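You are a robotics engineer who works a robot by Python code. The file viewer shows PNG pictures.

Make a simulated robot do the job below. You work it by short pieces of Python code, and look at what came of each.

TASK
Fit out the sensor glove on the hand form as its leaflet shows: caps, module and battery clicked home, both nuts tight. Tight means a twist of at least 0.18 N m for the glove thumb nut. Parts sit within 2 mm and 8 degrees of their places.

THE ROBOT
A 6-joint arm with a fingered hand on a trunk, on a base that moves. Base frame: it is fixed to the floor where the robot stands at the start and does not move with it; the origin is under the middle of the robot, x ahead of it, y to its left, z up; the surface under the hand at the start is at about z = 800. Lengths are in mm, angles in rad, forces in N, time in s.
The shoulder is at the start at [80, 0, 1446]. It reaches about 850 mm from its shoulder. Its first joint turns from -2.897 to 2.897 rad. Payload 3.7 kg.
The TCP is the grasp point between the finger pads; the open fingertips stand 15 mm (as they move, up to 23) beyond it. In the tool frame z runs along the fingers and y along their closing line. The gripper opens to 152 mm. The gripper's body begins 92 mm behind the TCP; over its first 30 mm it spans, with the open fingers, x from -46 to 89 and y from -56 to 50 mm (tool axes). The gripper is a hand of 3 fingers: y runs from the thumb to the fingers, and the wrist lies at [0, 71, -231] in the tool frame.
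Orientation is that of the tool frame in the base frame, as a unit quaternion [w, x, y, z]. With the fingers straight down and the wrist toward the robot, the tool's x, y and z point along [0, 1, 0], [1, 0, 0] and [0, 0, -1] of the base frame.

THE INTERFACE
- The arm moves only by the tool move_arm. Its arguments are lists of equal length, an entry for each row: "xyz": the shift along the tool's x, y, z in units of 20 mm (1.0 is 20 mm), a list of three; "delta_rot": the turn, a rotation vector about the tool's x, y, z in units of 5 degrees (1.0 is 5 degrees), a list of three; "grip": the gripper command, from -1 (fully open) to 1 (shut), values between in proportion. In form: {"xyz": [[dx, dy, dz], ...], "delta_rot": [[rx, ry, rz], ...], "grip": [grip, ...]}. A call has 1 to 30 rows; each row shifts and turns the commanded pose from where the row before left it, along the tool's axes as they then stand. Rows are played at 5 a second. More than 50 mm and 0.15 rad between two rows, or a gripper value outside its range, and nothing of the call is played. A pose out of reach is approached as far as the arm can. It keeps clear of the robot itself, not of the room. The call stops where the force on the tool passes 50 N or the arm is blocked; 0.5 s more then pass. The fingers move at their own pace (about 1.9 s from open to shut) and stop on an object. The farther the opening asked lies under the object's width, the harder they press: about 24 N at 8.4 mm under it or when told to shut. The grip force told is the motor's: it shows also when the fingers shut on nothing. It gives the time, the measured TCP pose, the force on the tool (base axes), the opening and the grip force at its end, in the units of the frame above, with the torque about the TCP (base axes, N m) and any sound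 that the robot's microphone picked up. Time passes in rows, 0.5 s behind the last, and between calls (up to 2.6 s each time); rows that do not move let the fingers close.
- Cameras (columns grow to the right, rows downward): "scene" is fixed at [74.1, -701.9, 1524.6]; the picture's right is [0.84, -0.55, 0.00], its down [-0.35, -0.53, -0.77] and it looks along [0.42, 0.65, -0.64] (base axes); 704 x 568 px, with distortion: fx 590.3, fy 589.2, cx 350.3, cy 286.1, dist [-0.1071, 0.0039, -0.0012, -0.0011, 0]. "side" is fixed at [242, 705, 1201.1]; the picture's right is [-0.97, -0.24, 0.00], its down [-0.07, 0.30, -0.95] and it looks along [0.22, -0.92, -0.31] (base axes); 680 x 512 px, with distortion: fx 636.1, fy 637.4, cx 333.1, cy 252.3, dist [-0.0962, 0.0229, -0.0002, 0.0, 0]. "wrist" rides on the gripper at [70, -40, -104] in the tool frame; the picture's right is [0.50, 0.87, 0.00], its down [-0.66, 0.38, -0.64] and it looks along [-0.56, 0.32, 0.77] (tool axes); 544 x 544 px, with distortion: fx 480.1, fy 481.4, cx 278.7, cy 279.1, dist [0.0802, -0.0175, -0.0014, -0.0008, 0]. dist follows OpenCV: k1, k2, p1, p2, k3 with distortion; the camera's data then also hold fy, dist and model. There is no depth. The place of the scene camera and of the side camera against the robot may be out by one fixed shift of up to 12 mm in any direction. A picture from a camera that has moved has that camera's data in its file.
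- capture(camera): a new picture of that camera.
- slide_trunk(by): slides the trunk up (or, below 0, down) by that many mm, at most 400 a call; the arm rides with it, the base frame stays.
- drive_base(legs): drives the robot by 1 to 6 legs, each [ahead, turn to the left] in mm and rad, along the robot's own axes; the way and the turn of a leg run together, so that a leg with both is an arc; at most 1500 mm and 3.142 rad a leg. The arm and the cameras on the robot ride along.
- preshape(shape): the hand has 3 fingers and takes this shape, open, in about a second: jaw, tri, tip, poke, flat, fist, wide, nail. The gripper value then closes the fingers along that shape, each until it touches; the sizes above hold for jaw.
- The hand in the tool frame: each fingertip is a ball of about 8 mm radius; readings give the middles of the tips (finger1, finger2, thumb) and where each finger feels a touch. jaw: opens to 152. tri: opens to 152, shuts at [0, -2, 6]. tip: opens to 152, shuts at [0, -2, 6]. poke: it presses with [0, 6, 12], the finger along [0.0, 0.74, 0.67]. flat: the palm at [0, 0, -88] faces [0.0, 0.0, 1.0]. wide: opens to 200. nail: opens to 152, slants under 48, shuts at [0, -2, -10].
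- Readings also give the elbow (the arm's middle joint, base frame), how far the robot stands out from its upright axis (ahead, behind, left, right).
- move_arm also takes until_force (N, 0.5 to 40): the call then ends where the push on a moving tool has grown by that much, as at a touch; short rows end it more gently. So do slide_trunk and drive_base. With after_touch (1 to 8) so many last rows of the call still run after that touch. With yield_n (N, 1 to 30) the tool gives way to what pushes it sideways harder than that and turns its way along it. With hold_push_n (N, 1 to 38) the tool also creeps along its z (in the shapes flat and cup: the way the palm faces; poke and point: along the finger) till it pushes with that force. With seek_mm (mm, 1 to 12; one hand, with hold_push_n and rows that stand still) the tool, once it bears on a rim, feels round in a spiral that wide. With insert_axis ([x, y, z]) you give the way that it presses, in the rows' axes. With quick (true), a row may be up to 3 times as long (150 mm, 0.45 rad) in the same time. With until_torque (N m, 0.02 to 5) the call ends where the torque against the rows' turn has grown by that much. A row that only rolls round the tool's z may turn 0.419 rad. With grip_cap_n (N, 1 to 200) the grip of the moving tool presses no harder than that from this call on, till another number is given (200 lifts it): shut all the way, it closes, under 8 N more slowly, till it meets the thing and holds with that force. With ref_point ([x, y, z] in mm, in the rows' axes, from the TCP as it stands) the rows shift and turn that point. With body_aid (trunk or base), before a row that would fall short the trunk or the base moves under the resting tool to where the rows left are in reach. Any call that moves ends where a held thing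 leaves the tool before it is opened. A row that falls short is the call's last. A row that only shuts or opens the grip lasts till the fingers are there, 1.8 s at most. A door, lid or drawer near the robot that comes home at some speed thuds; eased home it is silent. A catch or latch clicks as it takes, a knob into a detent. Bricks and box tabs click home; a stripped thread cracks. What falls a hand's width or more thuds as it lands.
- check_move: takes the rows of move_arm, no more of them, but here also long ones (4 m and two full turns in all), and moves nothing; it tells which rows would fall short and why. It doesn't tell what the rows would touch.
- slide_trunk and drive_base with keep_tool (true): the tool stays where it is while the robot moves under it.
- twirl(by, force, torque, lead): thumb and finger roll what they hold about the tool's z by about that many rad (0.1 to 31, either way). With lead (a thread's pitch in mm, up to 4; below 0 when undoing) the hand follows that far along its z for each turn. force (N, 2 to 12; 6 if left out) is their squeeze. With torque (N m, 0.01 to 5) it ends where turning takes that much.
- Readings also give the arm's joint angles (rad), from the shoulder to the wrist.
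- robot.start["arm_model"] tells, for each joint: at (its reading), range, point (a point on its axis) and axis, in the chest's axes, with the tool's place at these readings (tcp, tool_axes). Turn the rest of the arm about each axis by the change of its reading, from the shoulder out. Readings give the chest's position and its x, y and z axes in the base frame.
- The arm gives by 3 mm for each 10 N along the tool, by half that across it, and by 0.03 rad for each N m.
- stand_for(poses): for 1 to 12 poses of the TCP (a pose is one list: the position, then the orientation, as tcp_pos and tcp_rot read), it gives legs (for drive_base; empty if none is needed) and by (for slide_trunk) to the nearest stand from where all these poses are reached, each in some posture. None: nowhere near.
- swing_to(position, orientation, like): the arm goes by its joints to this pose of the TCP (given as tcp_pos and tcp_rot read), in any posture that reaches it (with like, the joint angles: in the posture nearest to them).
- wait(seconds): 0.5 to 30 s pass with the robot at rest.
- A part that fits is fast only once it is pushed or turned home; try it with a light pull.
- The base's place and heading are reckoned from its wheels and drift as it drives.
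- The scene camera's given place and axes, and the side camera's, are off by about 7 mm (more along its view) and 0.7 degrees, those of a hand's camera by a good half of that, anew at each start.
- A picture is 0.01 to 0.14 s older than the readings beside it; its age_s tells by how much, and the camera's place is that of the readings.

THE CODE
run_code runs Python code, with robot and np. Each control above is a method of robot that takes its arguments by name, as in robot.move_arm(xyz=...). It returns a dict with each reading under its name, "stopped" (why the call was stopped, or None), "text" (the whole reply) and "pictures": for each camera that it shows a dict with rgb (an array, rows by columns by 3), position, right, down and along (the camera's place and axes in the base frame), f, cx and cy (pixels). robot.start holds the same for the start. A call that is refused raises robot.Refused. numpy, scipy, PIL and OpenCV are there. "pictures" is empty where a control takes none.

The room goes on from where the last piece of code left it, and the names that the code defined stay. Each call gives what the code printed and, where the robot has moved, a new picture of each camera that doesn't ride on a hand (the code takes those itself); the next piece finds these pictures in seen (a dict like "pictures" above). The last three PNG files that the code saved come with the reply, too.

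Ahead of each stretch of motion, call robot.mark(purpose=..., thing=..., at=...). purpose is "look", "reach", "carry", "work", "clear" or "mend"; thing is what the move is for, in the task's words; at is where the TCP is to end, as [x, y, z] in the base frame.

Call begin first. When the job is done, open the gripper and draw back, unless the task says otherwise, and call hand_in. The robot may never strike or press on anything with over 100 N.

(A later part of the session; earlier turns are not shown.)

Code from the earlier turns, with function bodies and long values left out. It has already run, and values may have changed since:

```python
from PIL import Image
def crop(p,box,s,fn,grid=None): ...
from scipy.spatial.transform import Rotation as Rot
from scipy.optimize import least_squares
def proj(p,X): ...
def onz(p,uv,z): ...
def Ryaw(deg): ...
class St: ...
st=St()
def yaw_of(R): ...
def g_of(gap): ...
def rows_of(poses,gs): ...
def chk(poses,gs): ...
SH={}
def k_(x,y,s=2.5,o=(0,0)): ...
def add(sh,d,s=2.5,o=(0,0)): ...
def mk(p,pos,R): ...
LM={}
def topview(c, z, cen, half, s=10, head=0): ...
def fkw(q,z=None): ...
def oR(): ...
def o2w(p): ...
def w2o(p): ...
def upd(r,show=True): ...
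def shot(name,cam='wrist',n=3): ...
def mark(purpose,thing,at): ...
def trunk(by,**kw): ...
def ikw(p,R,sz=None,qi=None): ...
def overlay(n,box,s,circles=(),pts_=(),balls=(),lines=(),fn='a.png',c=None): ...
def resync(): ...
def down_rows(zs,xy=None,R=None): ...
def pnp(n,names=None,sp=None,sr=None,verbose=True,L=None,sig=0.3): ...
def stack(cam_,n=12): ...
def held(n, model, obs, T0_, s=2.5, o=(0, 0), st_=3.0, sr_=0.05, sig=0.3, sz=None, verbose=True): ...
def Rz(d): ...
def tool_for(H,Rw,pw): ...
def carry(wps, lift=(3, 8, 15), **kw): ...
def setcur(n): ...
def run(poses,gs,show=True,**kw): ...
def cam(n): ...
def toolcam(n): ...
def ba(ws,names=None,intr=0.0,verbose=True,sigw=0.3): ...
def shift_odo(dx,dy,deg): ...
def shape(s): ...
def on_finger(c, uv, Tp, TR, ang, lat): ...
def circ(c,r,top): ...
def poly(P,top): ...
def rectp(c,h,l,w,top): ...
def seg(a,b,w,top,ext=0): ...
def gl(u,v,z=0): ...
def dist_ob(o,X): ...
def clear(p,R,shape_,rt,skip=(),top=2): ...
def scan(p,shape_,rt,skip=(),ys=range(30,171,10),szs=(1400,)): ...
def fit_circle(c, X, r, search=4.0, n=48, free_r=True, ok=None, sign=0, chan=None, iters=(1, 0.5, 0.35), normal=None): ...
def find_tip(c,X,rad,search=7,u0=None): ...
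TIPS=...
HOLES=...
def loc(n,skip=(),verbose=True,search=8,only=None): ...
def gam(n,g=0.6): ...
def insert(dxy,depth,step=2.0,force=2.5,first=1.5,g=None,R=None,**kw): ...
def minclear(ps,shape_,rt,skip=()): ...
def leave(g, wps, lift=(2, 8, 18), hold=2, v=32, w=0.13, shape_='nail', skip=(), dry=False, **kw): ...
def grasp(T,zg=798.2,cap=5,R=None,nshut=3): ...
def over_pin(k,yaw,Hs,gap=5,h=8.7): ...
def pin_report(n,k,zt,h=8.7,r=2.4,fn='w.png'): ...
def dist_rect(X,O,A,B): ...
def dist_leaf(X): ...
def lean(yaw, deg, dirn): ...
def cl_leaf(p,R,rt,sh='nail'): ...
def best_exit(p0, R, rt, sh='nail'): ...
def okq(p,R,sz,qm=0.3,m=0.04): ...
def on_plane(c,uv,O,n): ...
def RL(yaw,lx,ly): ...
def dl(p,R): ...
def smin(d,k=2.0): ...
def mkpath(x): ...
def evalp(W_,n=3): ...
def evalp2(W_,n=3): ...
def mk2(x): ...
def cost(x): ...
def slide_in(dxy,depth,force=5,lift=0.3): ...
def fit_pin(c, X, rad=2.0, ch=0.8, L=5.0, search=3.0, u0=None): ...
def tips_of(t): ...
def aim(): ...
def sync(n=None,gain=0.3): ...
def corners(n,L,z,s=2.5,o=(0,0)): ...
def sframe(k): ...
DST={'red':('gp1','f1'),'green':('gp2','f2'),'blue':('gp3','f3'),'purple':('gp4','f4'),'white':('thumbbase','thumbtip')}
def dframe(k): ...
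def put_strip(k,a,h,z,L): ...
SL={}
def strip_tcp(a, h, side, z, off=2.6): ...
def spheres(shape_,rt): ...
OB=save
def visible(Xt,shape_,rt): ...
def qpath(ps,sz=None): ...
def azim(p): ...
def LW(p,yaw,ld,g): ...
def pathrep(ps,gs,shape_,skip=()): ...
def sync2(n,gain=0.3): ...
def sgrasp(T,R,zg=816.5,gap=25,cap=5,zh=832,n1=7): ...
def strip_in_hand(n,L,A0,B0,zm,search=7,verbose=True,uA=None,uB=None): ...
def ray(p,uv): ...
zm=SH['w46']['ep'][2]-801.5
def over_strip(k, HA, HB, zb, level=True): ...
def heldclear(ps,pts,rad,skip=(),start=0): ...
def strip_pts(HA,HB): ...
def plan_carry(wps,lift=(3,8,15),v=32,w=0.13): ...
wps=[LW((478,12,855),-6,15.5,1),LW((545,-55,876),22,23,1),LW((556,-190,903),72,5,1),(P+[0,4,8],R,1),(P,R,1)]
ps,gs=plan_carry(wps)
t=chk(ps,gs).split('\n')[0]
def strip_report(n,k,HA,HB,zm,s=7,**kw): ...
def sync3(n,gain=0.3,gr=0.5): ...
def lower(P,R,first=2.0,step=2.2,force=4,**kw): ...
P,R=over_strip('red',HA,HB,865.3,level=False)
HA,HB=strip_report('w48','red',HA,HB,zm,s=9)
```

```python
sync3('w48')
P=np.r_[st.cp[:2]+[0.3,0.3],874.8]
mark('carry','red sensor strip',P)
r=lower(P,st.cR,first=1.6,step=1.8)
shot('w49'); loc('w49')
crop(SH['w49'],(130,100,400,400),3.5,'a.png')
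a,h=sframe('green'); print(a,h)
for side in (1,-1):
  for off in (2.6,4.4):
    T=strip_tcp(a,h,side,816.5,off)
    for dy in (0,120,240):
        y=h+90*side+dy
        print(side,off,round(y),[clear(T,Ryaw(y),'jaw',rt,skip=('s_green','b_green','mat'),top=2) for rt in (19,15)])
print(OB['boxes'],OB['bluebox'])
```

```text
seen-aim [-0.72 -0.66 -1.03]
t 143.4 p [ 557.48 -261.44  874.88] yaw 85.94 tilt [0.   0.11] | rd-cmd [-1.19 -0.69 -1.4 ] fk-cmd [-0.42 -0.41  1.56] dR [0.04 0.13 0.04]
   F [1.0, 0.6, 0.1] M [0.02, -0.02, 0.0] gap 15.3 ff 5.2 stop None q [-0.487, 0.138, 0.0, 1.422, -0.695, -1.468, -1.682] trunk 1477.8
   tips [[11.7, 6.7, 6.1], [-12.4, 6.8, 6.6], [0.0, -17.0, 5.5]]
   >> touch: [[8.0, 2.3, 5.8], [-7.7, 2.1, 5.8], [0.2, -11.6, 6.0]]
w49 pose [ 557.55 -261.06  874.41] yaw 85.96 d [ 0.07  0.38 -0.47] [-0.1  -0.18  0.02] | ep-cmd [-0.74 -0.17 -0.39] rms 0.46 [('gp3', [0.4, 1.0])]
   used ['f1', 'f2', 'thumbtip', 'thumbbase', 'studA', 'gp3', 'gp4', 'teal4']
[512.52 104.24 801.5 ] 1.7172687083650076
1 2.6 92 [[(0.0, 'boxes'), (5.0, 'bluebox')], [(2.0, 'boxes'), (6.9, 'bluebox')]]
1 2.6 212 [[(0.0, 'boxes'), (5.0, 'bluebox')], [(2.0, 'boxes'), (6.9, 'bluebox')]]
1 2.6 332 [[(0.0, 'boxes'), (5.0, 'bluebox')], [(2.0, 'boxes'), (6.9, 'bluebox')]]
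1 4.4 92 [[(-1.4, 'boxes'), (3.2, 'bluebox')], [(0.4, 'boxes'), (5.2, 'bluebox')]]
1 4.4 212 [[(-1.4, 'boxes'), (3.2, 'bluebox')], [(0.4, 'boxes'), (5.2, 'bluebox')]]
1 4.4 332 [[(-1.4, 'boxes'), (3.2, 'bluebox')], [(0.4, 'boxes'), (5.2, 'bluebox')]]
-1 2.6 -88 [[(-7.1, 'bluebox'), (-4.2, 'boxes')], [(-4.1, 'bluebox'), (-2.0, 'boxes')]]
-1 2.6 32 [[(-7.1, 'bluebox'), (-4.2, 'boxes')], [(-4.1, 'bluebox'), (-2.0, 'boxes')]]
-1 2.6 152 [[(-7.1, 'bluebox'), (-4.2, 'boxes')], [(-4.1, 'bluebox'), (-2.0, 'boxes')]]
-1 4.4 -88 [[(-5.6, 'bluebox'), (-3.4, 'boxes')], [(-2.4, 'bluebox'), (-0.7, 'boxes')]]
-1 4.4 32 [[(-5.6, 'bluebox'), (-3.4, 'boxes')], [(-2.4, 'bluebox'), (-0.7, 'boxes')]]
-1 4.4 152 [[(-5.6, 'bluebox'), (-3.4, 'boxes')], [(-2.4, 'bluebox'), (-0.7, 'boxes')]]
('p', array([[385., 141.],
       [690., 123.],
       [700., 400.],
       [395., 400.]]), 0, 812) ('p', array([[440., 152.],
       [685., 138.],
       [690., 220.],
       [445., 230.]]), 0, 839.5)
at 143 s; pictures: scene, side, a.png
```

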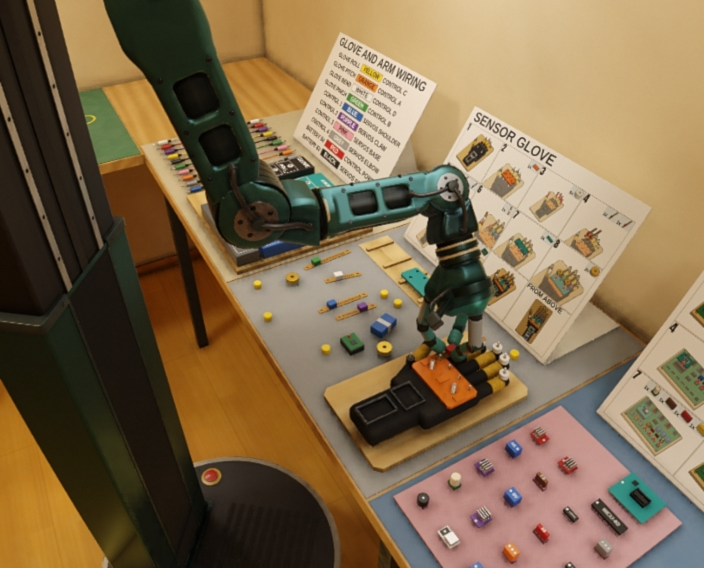

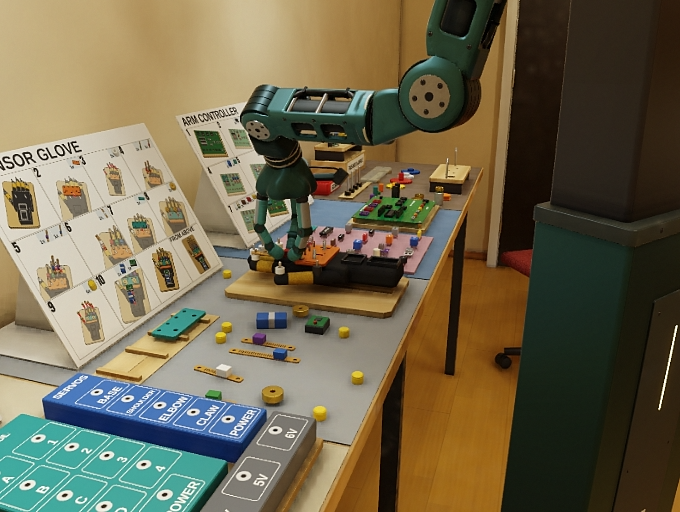

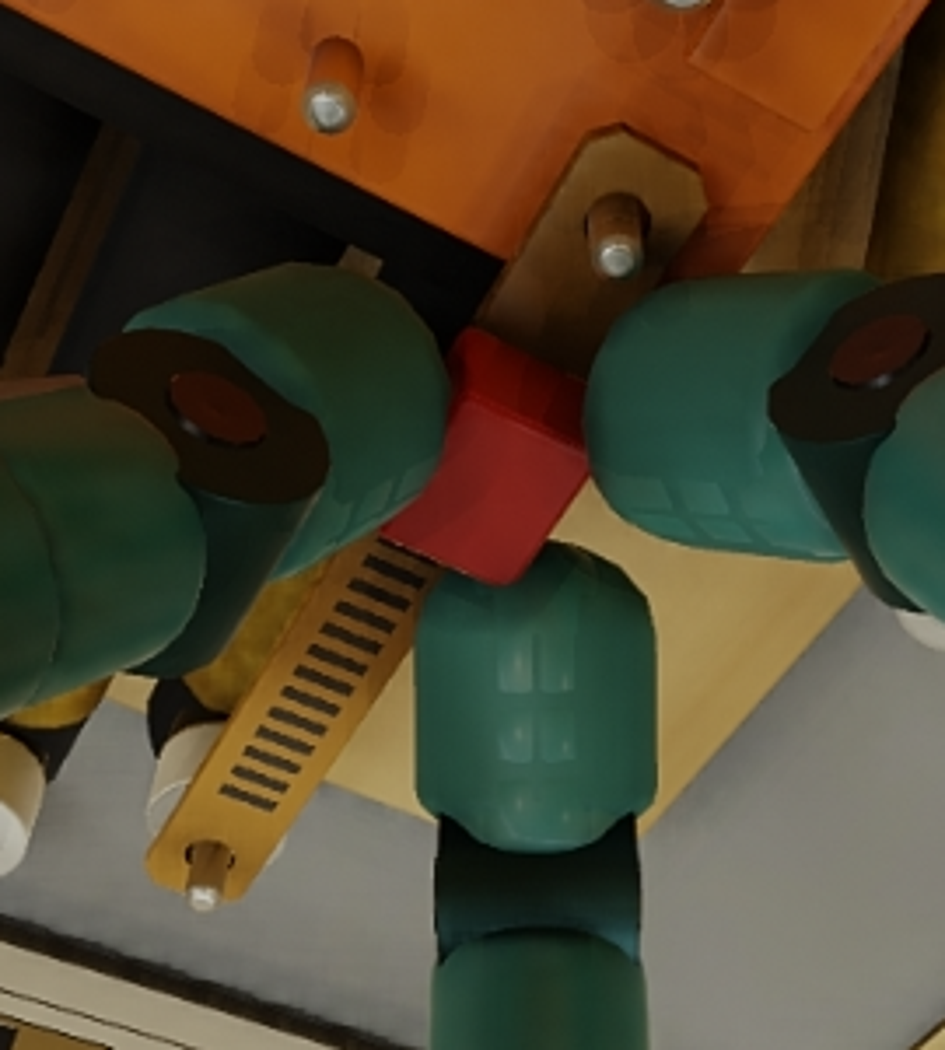

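```python
sync3('w49')
a,h=sframe('green'); T=strip_tcp(a,h,1,846,2.0); g=g_of(23)
wps=[((556,-215,906),Ryaw(87),g),((536,60,868),Ryaw(91),g),(T,Ryaw(h+90),g)]
mark('reach','green sensor strip',T)
r=leave(g,wps,shape_='jaw',lift=(3,10,20))
a_r,h_r,L_r=dframe('red'); put_strip('red',a_r,h_r,857.5,L_r)
shot('w50'); loc('w50')
def blk(a,h): return [a+Rz(h)@np.array([u,v,0])+[0,0,10.5] for u,v in ((13,-6.5),(29,-6.5),(29,6.5),(13,6.5),(13,-6.5))]
overlay('w50',(0,0,544,544),2,circles=[(LM['grL'],2.5),(LM['grR'],2.5)],lines=[blk(a,h),[(485,135.1,812),(690,123,812)],[(485,149.4,839.5),(685,138,839.5)]],fn='a.png')
```

```text
seen-aim [-0.9  -0.31 -0.66]
19 every row is in reach ((2.0, 'orange'), 0)
t 148.3 p [534.01 108.92 847.74] yaw 91.44 tilt [0.23 0.23] | rd-cmd [0.32 1.69 0.7 ] fk-cmd [0.79 2.42 2.77] dR [ 0.23  0.23 -0.28]
   F [-0.1, -0.9, 0.1] M [-0.02, -0.02, 0.0] gap 23.2 ff 0.0 stop None q [-1.478, 0.454, 0.0, 0.833, -0.499, -1.775, -0.808] trunk 1477.8
   tips [[16.9, 10.8, 5.9], [-17.3, 10.4, 6.5], [0.0, -19.4, 5.6]]
w50 pose [533.91 108.47 846.36] yaw 91.62 d [-0.1  -0.45 -1.37] [-0.02 -0.16  0.18] | ep-cmd [0.45 1.6  0.36] rms 0.59 [('grL', [-1.1, -0.9])]
   used ['whL', 'whR', 'grL', 'grR']
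at 148 s; pictures: scene, side, a.png
```

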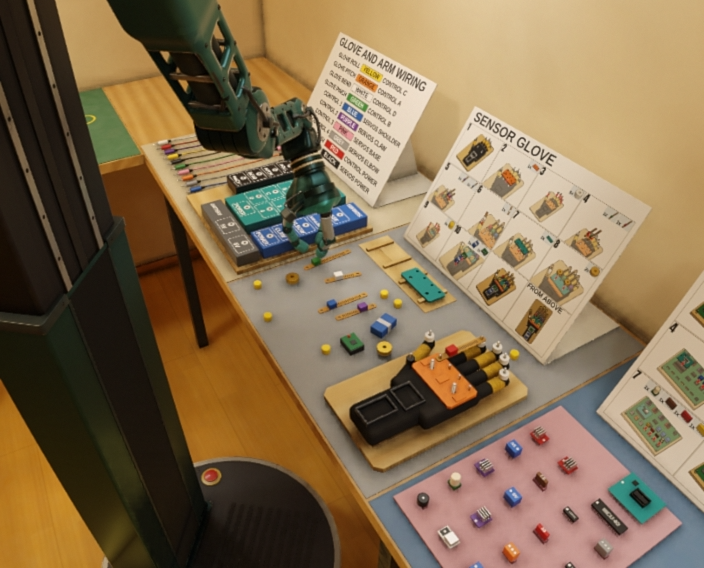

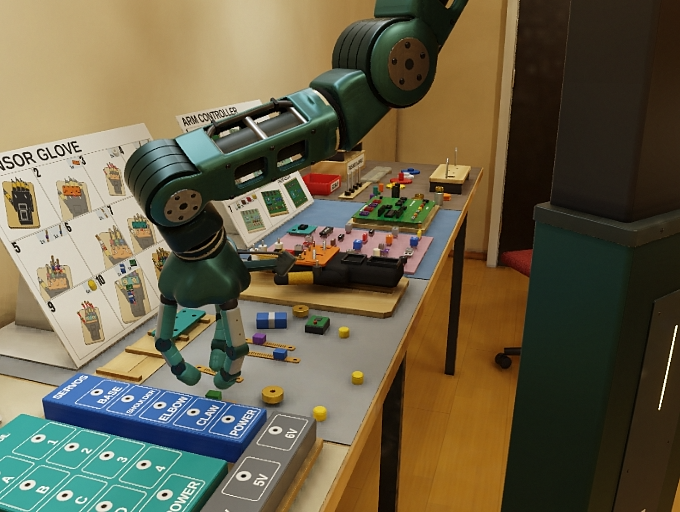

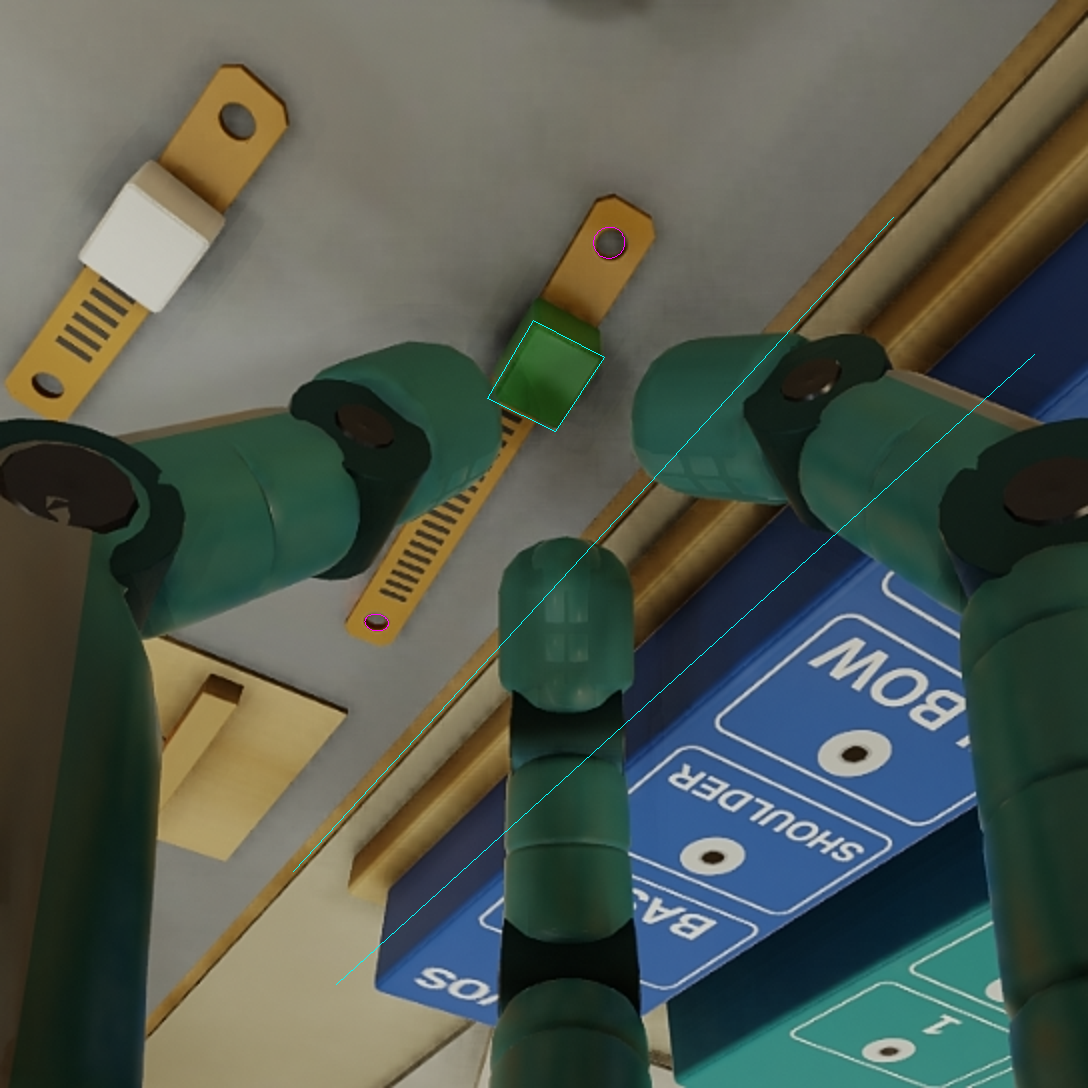

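```python
c=cam('w50')
print(onz(c,np.array([[378,988],[860,560]])/2,839.5)); print(onz(c,np.array([[352,885],[900,350]])/2,812)); print(onz(c,np.array([[355,858],[866,330]])/2,801))
for kk in ('grL','grR'):
    t=fit_circle(c,LM[kk],2.55,search=3.5,n=40); print(kk,t[1],t[1]-LM[kk],t[2:])
OB['boxes']=('p',np.array([[385,152.],[690,140],[700,400],[395,400]]),0,812)
sync3('w50')
a,h=sframe('green'); T=strip_tcp(a,h,1,816.3,3.0)
print(clear(T,Ryaw(h+90),'jaw',20,skip=('s_green','b_green','mat'),top=3))
def sgrasp2(T,R,zg=816.3,cap=5,g=None,zs=None):
    p0=st.cp.copy(); g=st.g if g is None else g
    zs=zs or [p0[2]-3,p0[2]-9,831,825,zg+3.5,zg+1,zg]
    ps=[(np.r_[T[:2] if i else (p0[:2]+T[:2])/2,z],R) for i,z in enumerate(zs)]; gs=[g]*len(ps)
    ps+=[ps[-1]]*3; gs+=[1]*3
    t=chk(ps,gs).split('\n')[0]
    if not t.startswith('every'): print(t); return None
    return run(ps,gs,grip_cap_n=cap)
mark('reach','green sensor strip',T)
r=sgrasp2(T,Ryaw(h+90))
shot('w51'); loc('w51',only=['whL','whR']); crop(SH['w51'],(0,0,544,544),2,'a.png')
```

```text
[[682.25 147.65 839.5 ]
 [522.23 154.7  839.5 ]]
[[688.66 138.82 812.  ]
 [500.   151.38 812.  ]]
[[693.55 139.9  801.  ]
 [502.9  150.5  801.  ]]
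grL [512.57 104.71 801.5 ] [0.05 0.47 0.  ] (np.float64(2.597009837506596), np.float64(1.0))
grR [608.34 106.96 801.51] [-0.15 -0.15  0.  ] (np.float64(2.5489961162348753), np.float64(1.0))
seen-aim [-0.13  1.37 -0.64]
[(4.1, 'bluebox'), (11.9, 'boxes'), (13.7, 'b_white')]
t 151.0 p [533.01 107.76 816.97] yaw 91.44 tilt [0.23 0.23] | rd-cmd [-0.86 -0.1  -0.2 ] fk-cmd [ 0.02 -0.11  1.55] dR [ 0.23  0.23 -0.28]
   F [-0.6, -0.7, 0.4] M [-0.03, -0.04, 0.02] gap 14.3 ff 5.0 stop None q [-1.477, 0.552, 0.0, 0.515, -0.489, -1.581, -0.705] trunk 1477.8
   tips [[13.8, 7.9, 6.5], [-12.7, 8.0, 6.2], [1.6, -15.8, 6.2]]
   >> mean force: [-0.07, 0.1, 0.61]
   >> touch: [[10.7, 4.2, 8.7], [-9.3, 3.8, 8.6], [0.0, -9.4, 6.0]]
w51 pose [532.93 108.1  816.89] yaw 91.43 d [-0.08  0.34 -0.08] [ 0.  0. -0.] | ep-cmd [-0.5   0.24  0.59] rms 0.01 []
   used ['whL']
at 151 s; pictures: scene, side, a.png
```

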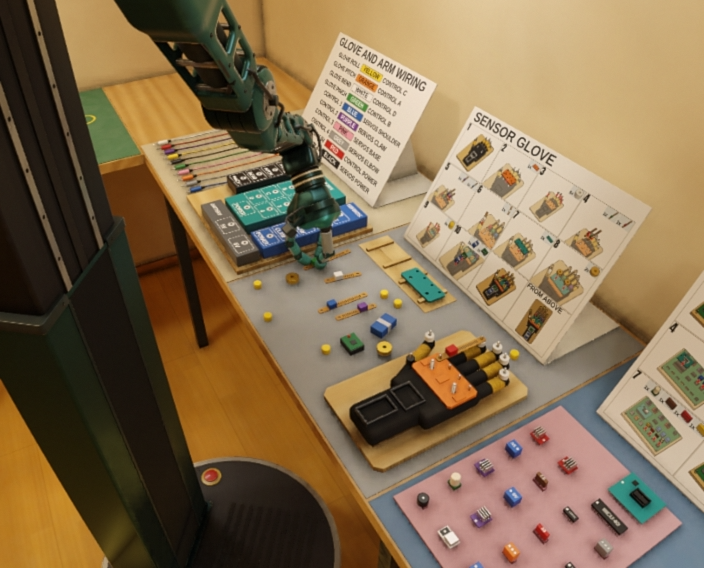

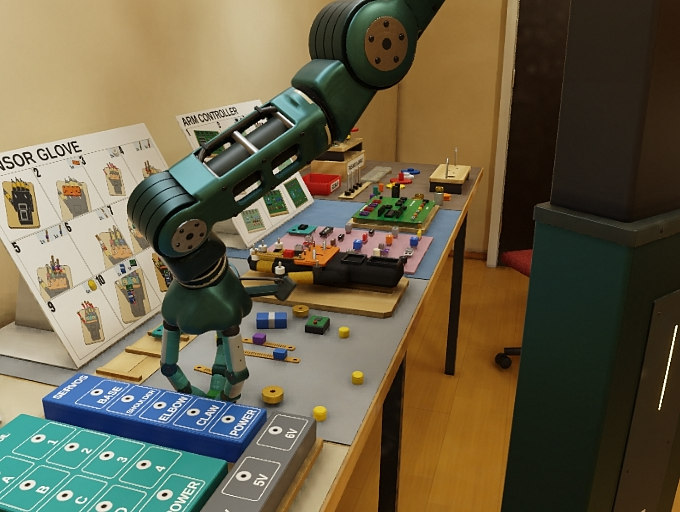

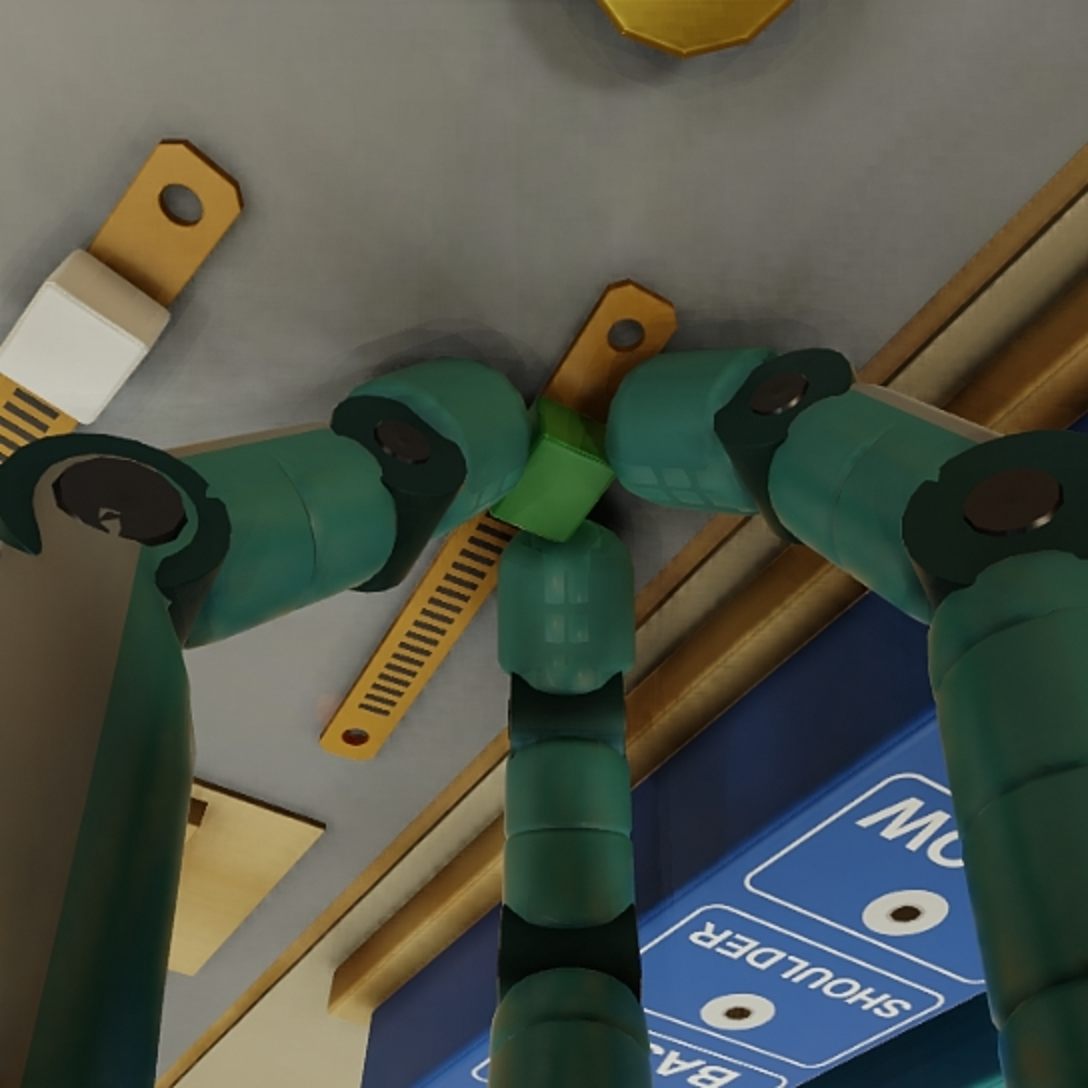

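```python
a=crop(gam('w51',0.7),(225,125,355,285),6,'x.png'); b=crop(gam('w46',0.7),(225,125,355,285),6,'x.png')
im=Image.new('RGB',(1560,960)); im.paste(a,(0,0)); im.paste(b,(780,0)); im.save('a.png')
import os; os.remove('x.png')
zm=SH['w51']['ep'][2]-801.5; c=toolcam('w51')
A0=onz(c,np.array([626,334])/2-0.25,zm); B0=onz(c,np.array([356,736])/2-0.25,zm); print(zm,A0,B0,np.linalg.norm(A0-B0))
HA,HB=strip_in_hand('w51',95.8,A0,B0,zm,search=3)
```

```text
15.389746739235761 [21.3  -2.33 15.39] [-76.58  -2.38  15.39] 97.88370873780234
A [20.9  -2.12 15.86] B [-74.87  -3.05  13.7 ] droop deg -1.29 fit [2.54 0.92] [2.53 1.  ]
at 151 s; pictures: a.png
```

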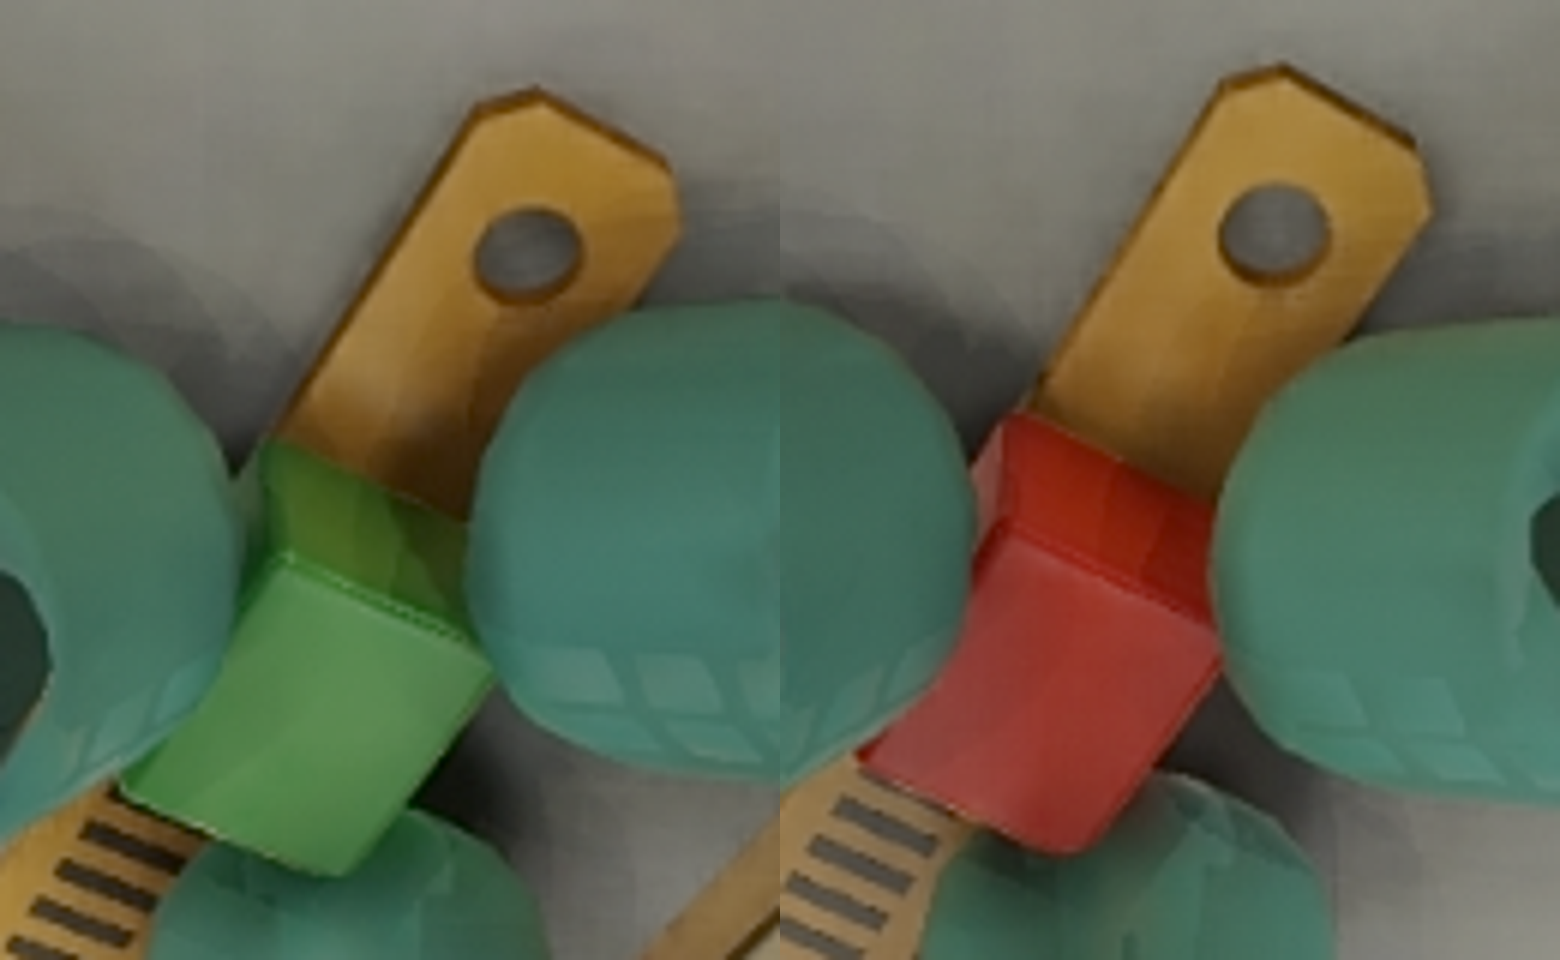

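```python
SL['green']=95.8
for k_n in ('grL','grR'): HOLES.pop(k_n,None)
OB.pop('s_green'); OB.pop('b_green')
sync3('w51')
print(dframe('green'))
for z in (866,862,860,858): 
    P_,R_=over_strip('green',HA,HB,z,level=False); print(z,P_[2].round(1),clear(P_,R_,'jaw',15.5,top=3),clear(P_,R_,'jaw',19.5,top=3))
P,R=over_strip('green',HA,HB,874,level=False)
wps=[(np.array((538,40,862.)),Ryaw(91),1),(np.array((552,-190,904.)),Ryaw(88),1),(P+[0,4,9],R,1),(P,R,1)]
ps,gs=plan_carry(wps); t=chk(ps,gs).split('\n')[0]; print(t,len(ps),minclear(ps[3:],'jaw',15.5)); hc=heldclear(ps,strip_pts(HA,HB),0,skip=('mat',)); print(hc)
mark('carry','green sensor strip',P)
if t.startswith('every') and min(hc)[0]>3:
    r=run(ps,gs)
    shot('w52'); loc('w52')
    HA,HB=strip_report('w52','green',HA,HB,zm,s=9,search=5)
    overlay('w52',(0,0,544,544),2,pts_=[LM[k] for k in TIPS],fn='b.png')
```

```text
seen-aim [-0.53  0.58  0.09]
(array([ 535.4 , -288.12,  864.2 ]), np.float64(-3.707001750176747), np.float64(95.08573098683962))
866 880.8 [(1.3, 'b_red'), (5.3, 'gp2'), (6.5, 'gp1')] [(2.7, 'b_red'), (4.2, 'gp1'), (5.7, 'gp2')]
862 876.8 [(-0.4, 'b_red'), (3.0, 'gp2'), (3.3, 'orange')] [(1.2, 'b_red'), (1.6, 'gp1'), (3.3, 'orange')]
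860 874.8 [(-0.7, 'b_red'), (1.3, 'orange'), (2.1, 'gp2')] [(0.7, 'gp1'), (0.9, 'b_red'), (1.3, 'orange')]
858 872.8 [(-0.7, 'b_red'), (-0.7, 'orange'), (1.6, 'gp2')] [(-0.7, 'orange'), (0.1, 'gp1'), (0.8, 's_red')]
every row is in reach 18 ((7.3, 'b_red'), 14)
[(27.9, 'nut2'), (27.9, 'nut2'), (28.0, 'nut2'), (26.7, 'nut2'), (25.4, 'b_white'), (30.4, 'b_white'), (41.6, 'b_white'), (48.2, 'b_blue'), (54.4, 'b_purple'), (60.7, 'batt'), (62.8, 'batt'), (67.2, 'batt'), (45.3, 'pin_thumbtip'), (22.9, 'pin_thumbtip'), (23.2, 'pin_thumbtip'), (14.6, 'studA'), (14.5, 'studA'), (6.9, 'gp2')]
t 155.1 p [ 558.18 -287.92  891.61] yaw 86.97 tilt [ 0.11 -0.12] | rd-cmd [ 2.31 -0.27  2.22] fk-cmd [ 1.96 -1.3   3.45] dR [ 0.11 -0.12  0.12]
   F [-0.7, 0.4, 0.1] M [-0.05, -0.01, -0.01] gap 15.6 ff 4.5 stop None q [-0.408, 0.147, 0.0, 1.471, -0.677, -1.447, -1.792] trunk 1477.9
   tips [[12.0, 8.4, 4.5], [-12.7, 8.0, 6.2], [1.6, -15.8, 6.2]]
   >> touch: [[9.3, 4.2, 7.6], [-10.5, 4.2, 7.8], [-0.6, -9.0, 5.3]]
w52 pose [ 557.76 -287.97  890.54] yaw 87.15 d [-0.42 -0.05 -1.07] [ 0.06 -0.07  0.18] | ep-cmd [ 1.71 -0.84  1.76] rms 0.45 []
   used ['f1', 'studA', 'gp3', 'gp4']
A [20.23 -2.31 15.39] B [-75.57  -3.03  15.38] droop deg -0.01 fit [2.11 0.55] [1.61 0.78]
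A-pin [ 2.09 -1.11 10.88] B-pin [ 2.85 -0.44  9.23]
at 155 s; pictures: scene, side, a.png, b.png
```

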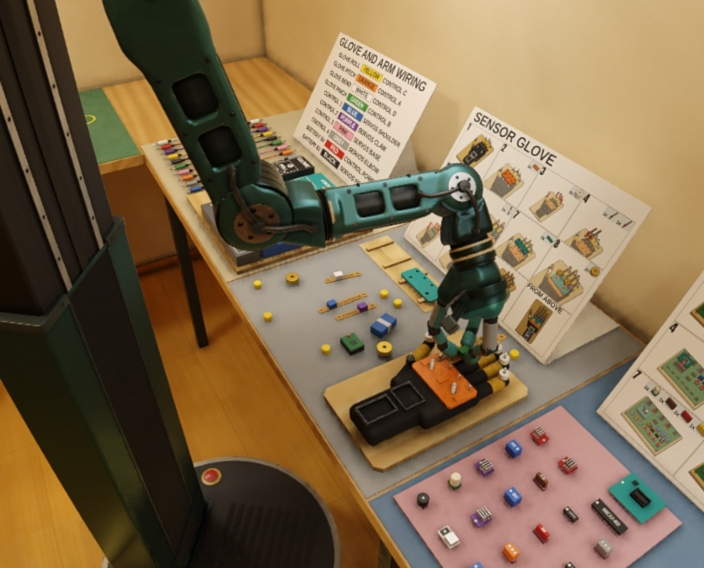

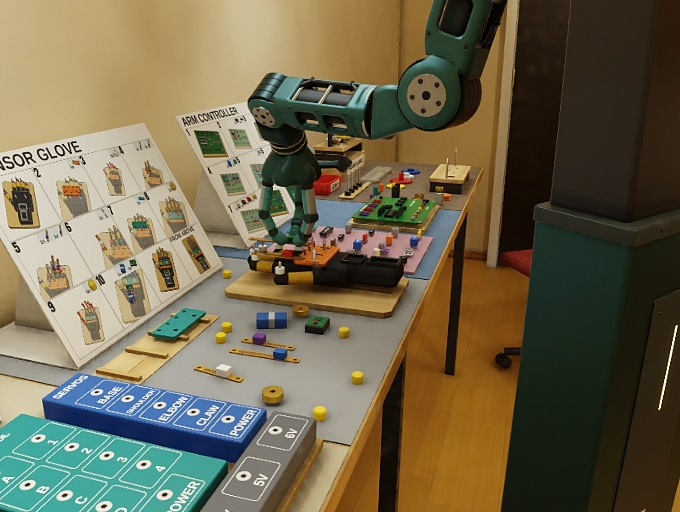

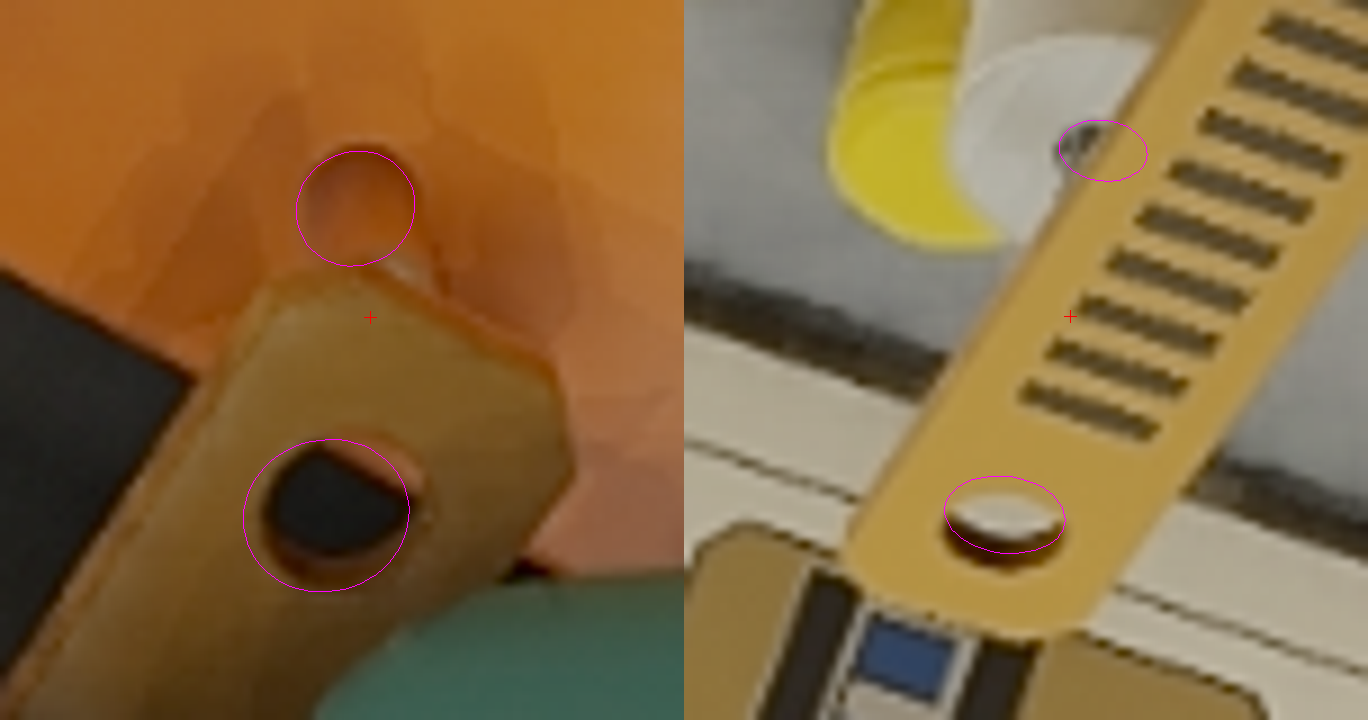

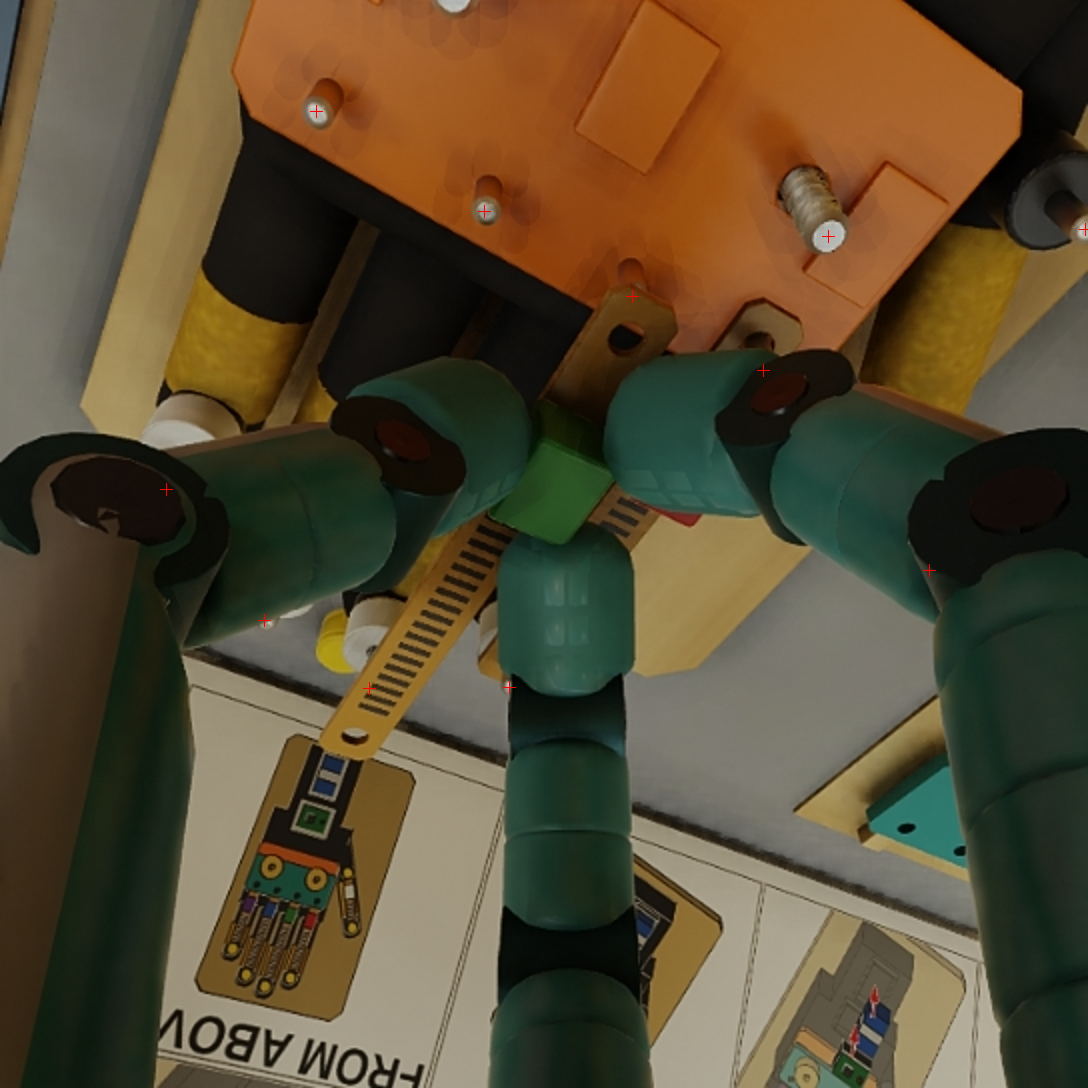

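```python
def strip_in_hand(n,L,A0,B0,zm,search=7,verbose=True,uA=None,uB=None):
    c=toolcam(n); tA=tB=None
    if uA is None: tA=fit_circle(c,A0,2.56,search=search,n=40,free_r=False); uA=tA[0]
    if uB is None: tB=fit_circle(c,B0,2.54,search=search,n=40,free_r=False); uB=tB[0]
    def f(x):
        A=onz(c,uA,zm-x[0]*21); B=onz(c,uB,zm+x[0]*(L-21)); return [np.linalg.norm(A-B)-L]
    s=least_squares(f,[0.]).x[0]
    A=onz(c,uA,zm-s*21); B=onz(c,uB,zm+s*(L-21))
    if verbose: print('A',A,'B',B,'droop deg %.2f'%np.degrees(s),'fit',None if tA is None else np.round(tA[2:],2),None if tB is None else np.round(tB[2:],2))
    return A,B
c=toolcam('w52'); uA=proj(c,HA)[0]+np.array([15,-6])/9; uB=proj(c,HB)[0]+np.array([0,18])/9
HA,HB=strip_in_hand('w52',SL['green'],HA,HB,zm,uA=uA,uB=uB)
HA,HB=strip_report('w52','green',HA,HB,zm,s=9,search=1.5)
```

```text
A [20.49 -1.91 15.71] B [-75.29  -2.94  14.23] droop deg -0.89 fit None None
A [20.39 -1.77 15.69] B [-75.4   -3.    14.33] droop deg -0.81 fit [2.56 0.57] [2.54 0.92]
A-pin [ 1.96 -0.56 10.59] B-pin [ 2.67 -0.41 10.28]
at 155 s; pictures: a.png
```

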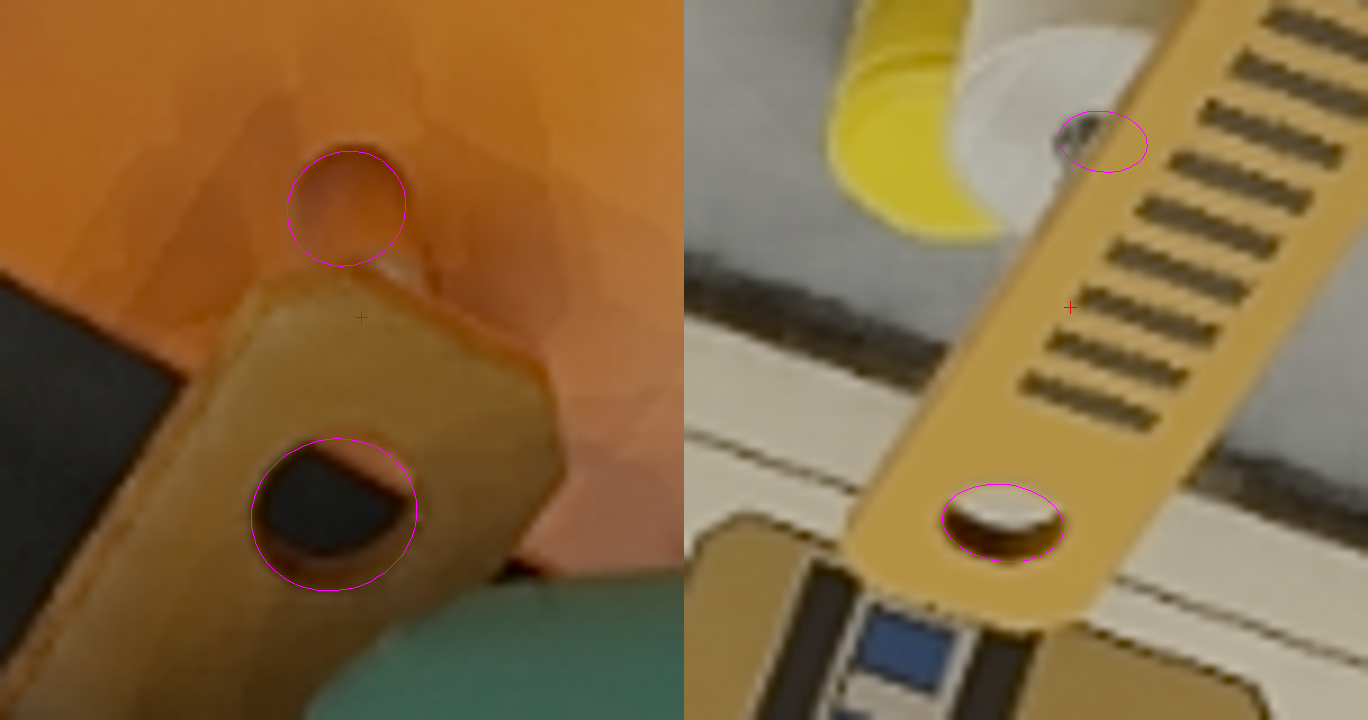

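```python
sync3('w52')
P,R=over_strip('green',HA,HB,865.3,level=False); print(P-st.cp,yaw_of(R))
mark('carry','green sensor strip',P)
r=lower(P,R)
shot('w53'); loc('w53')
HA2,HB2=strip_report('w53','green',HA,HB,zm,s=9,search=1.5)
```

```text
seen-aim [ 0.73 -0.74  1.33]
[-1.74  0.07 -9.31] 87.0281824029272
t 156.6 p [ 555.9  -286.77  881.29] yaw 86.97 tilt [-0.46  0.02] | rd-cmd [0.86 0.51 0.89] fk-cmd [-0.07  0.72  1.08] dR [-0.46  0.01 -0.06]
   F [-0.1, 0.2, -0.7] M [0.01, -0.04, -0.02] gap 15.6 ff 5.3 stop None q [-0.417, 0.143, 0.0, 1.433, -0.691, -1.421, -1.761] trunk 1477.8
   tips [[12.0, 8.4, 4.5], [-12.7, 8.0, 6.2], [1.6, -15.8, 6.2]]
   >> touch: [[8.9, 3.1, 7.5], [-9.7, 4.0, 7.8], [0.4, -8.6, 5.9]]
w53 pose [ 555.78 -286.88  879.86] yaw 86.97 d [-0.12 -0.11 -1.43] [ 0.14 -0.09  0.  ] | ep-cmd [ 0.27  0.5  -0.45] rms 0.59 [('studA', [-1.0, -0.4]), ('gp2', [0.3, 1.4]), ('gp3', [0.3, 1.0])]
   used ['f1', 'f2', 'f3', 'studA', 'studB', 'gp2', 'gp3', 'gp4']
A [20.47 -1.85 15.59] B [-75.32  -3.    14.69] droop deg -0.54 fit [2.56 0.52] [2.54 0.68]
A-pin [-0.14  0.38  0.05] B-pin [ 0.56  0.33 -0.84]
at 157 s; pictures: scene, side, a.png
```

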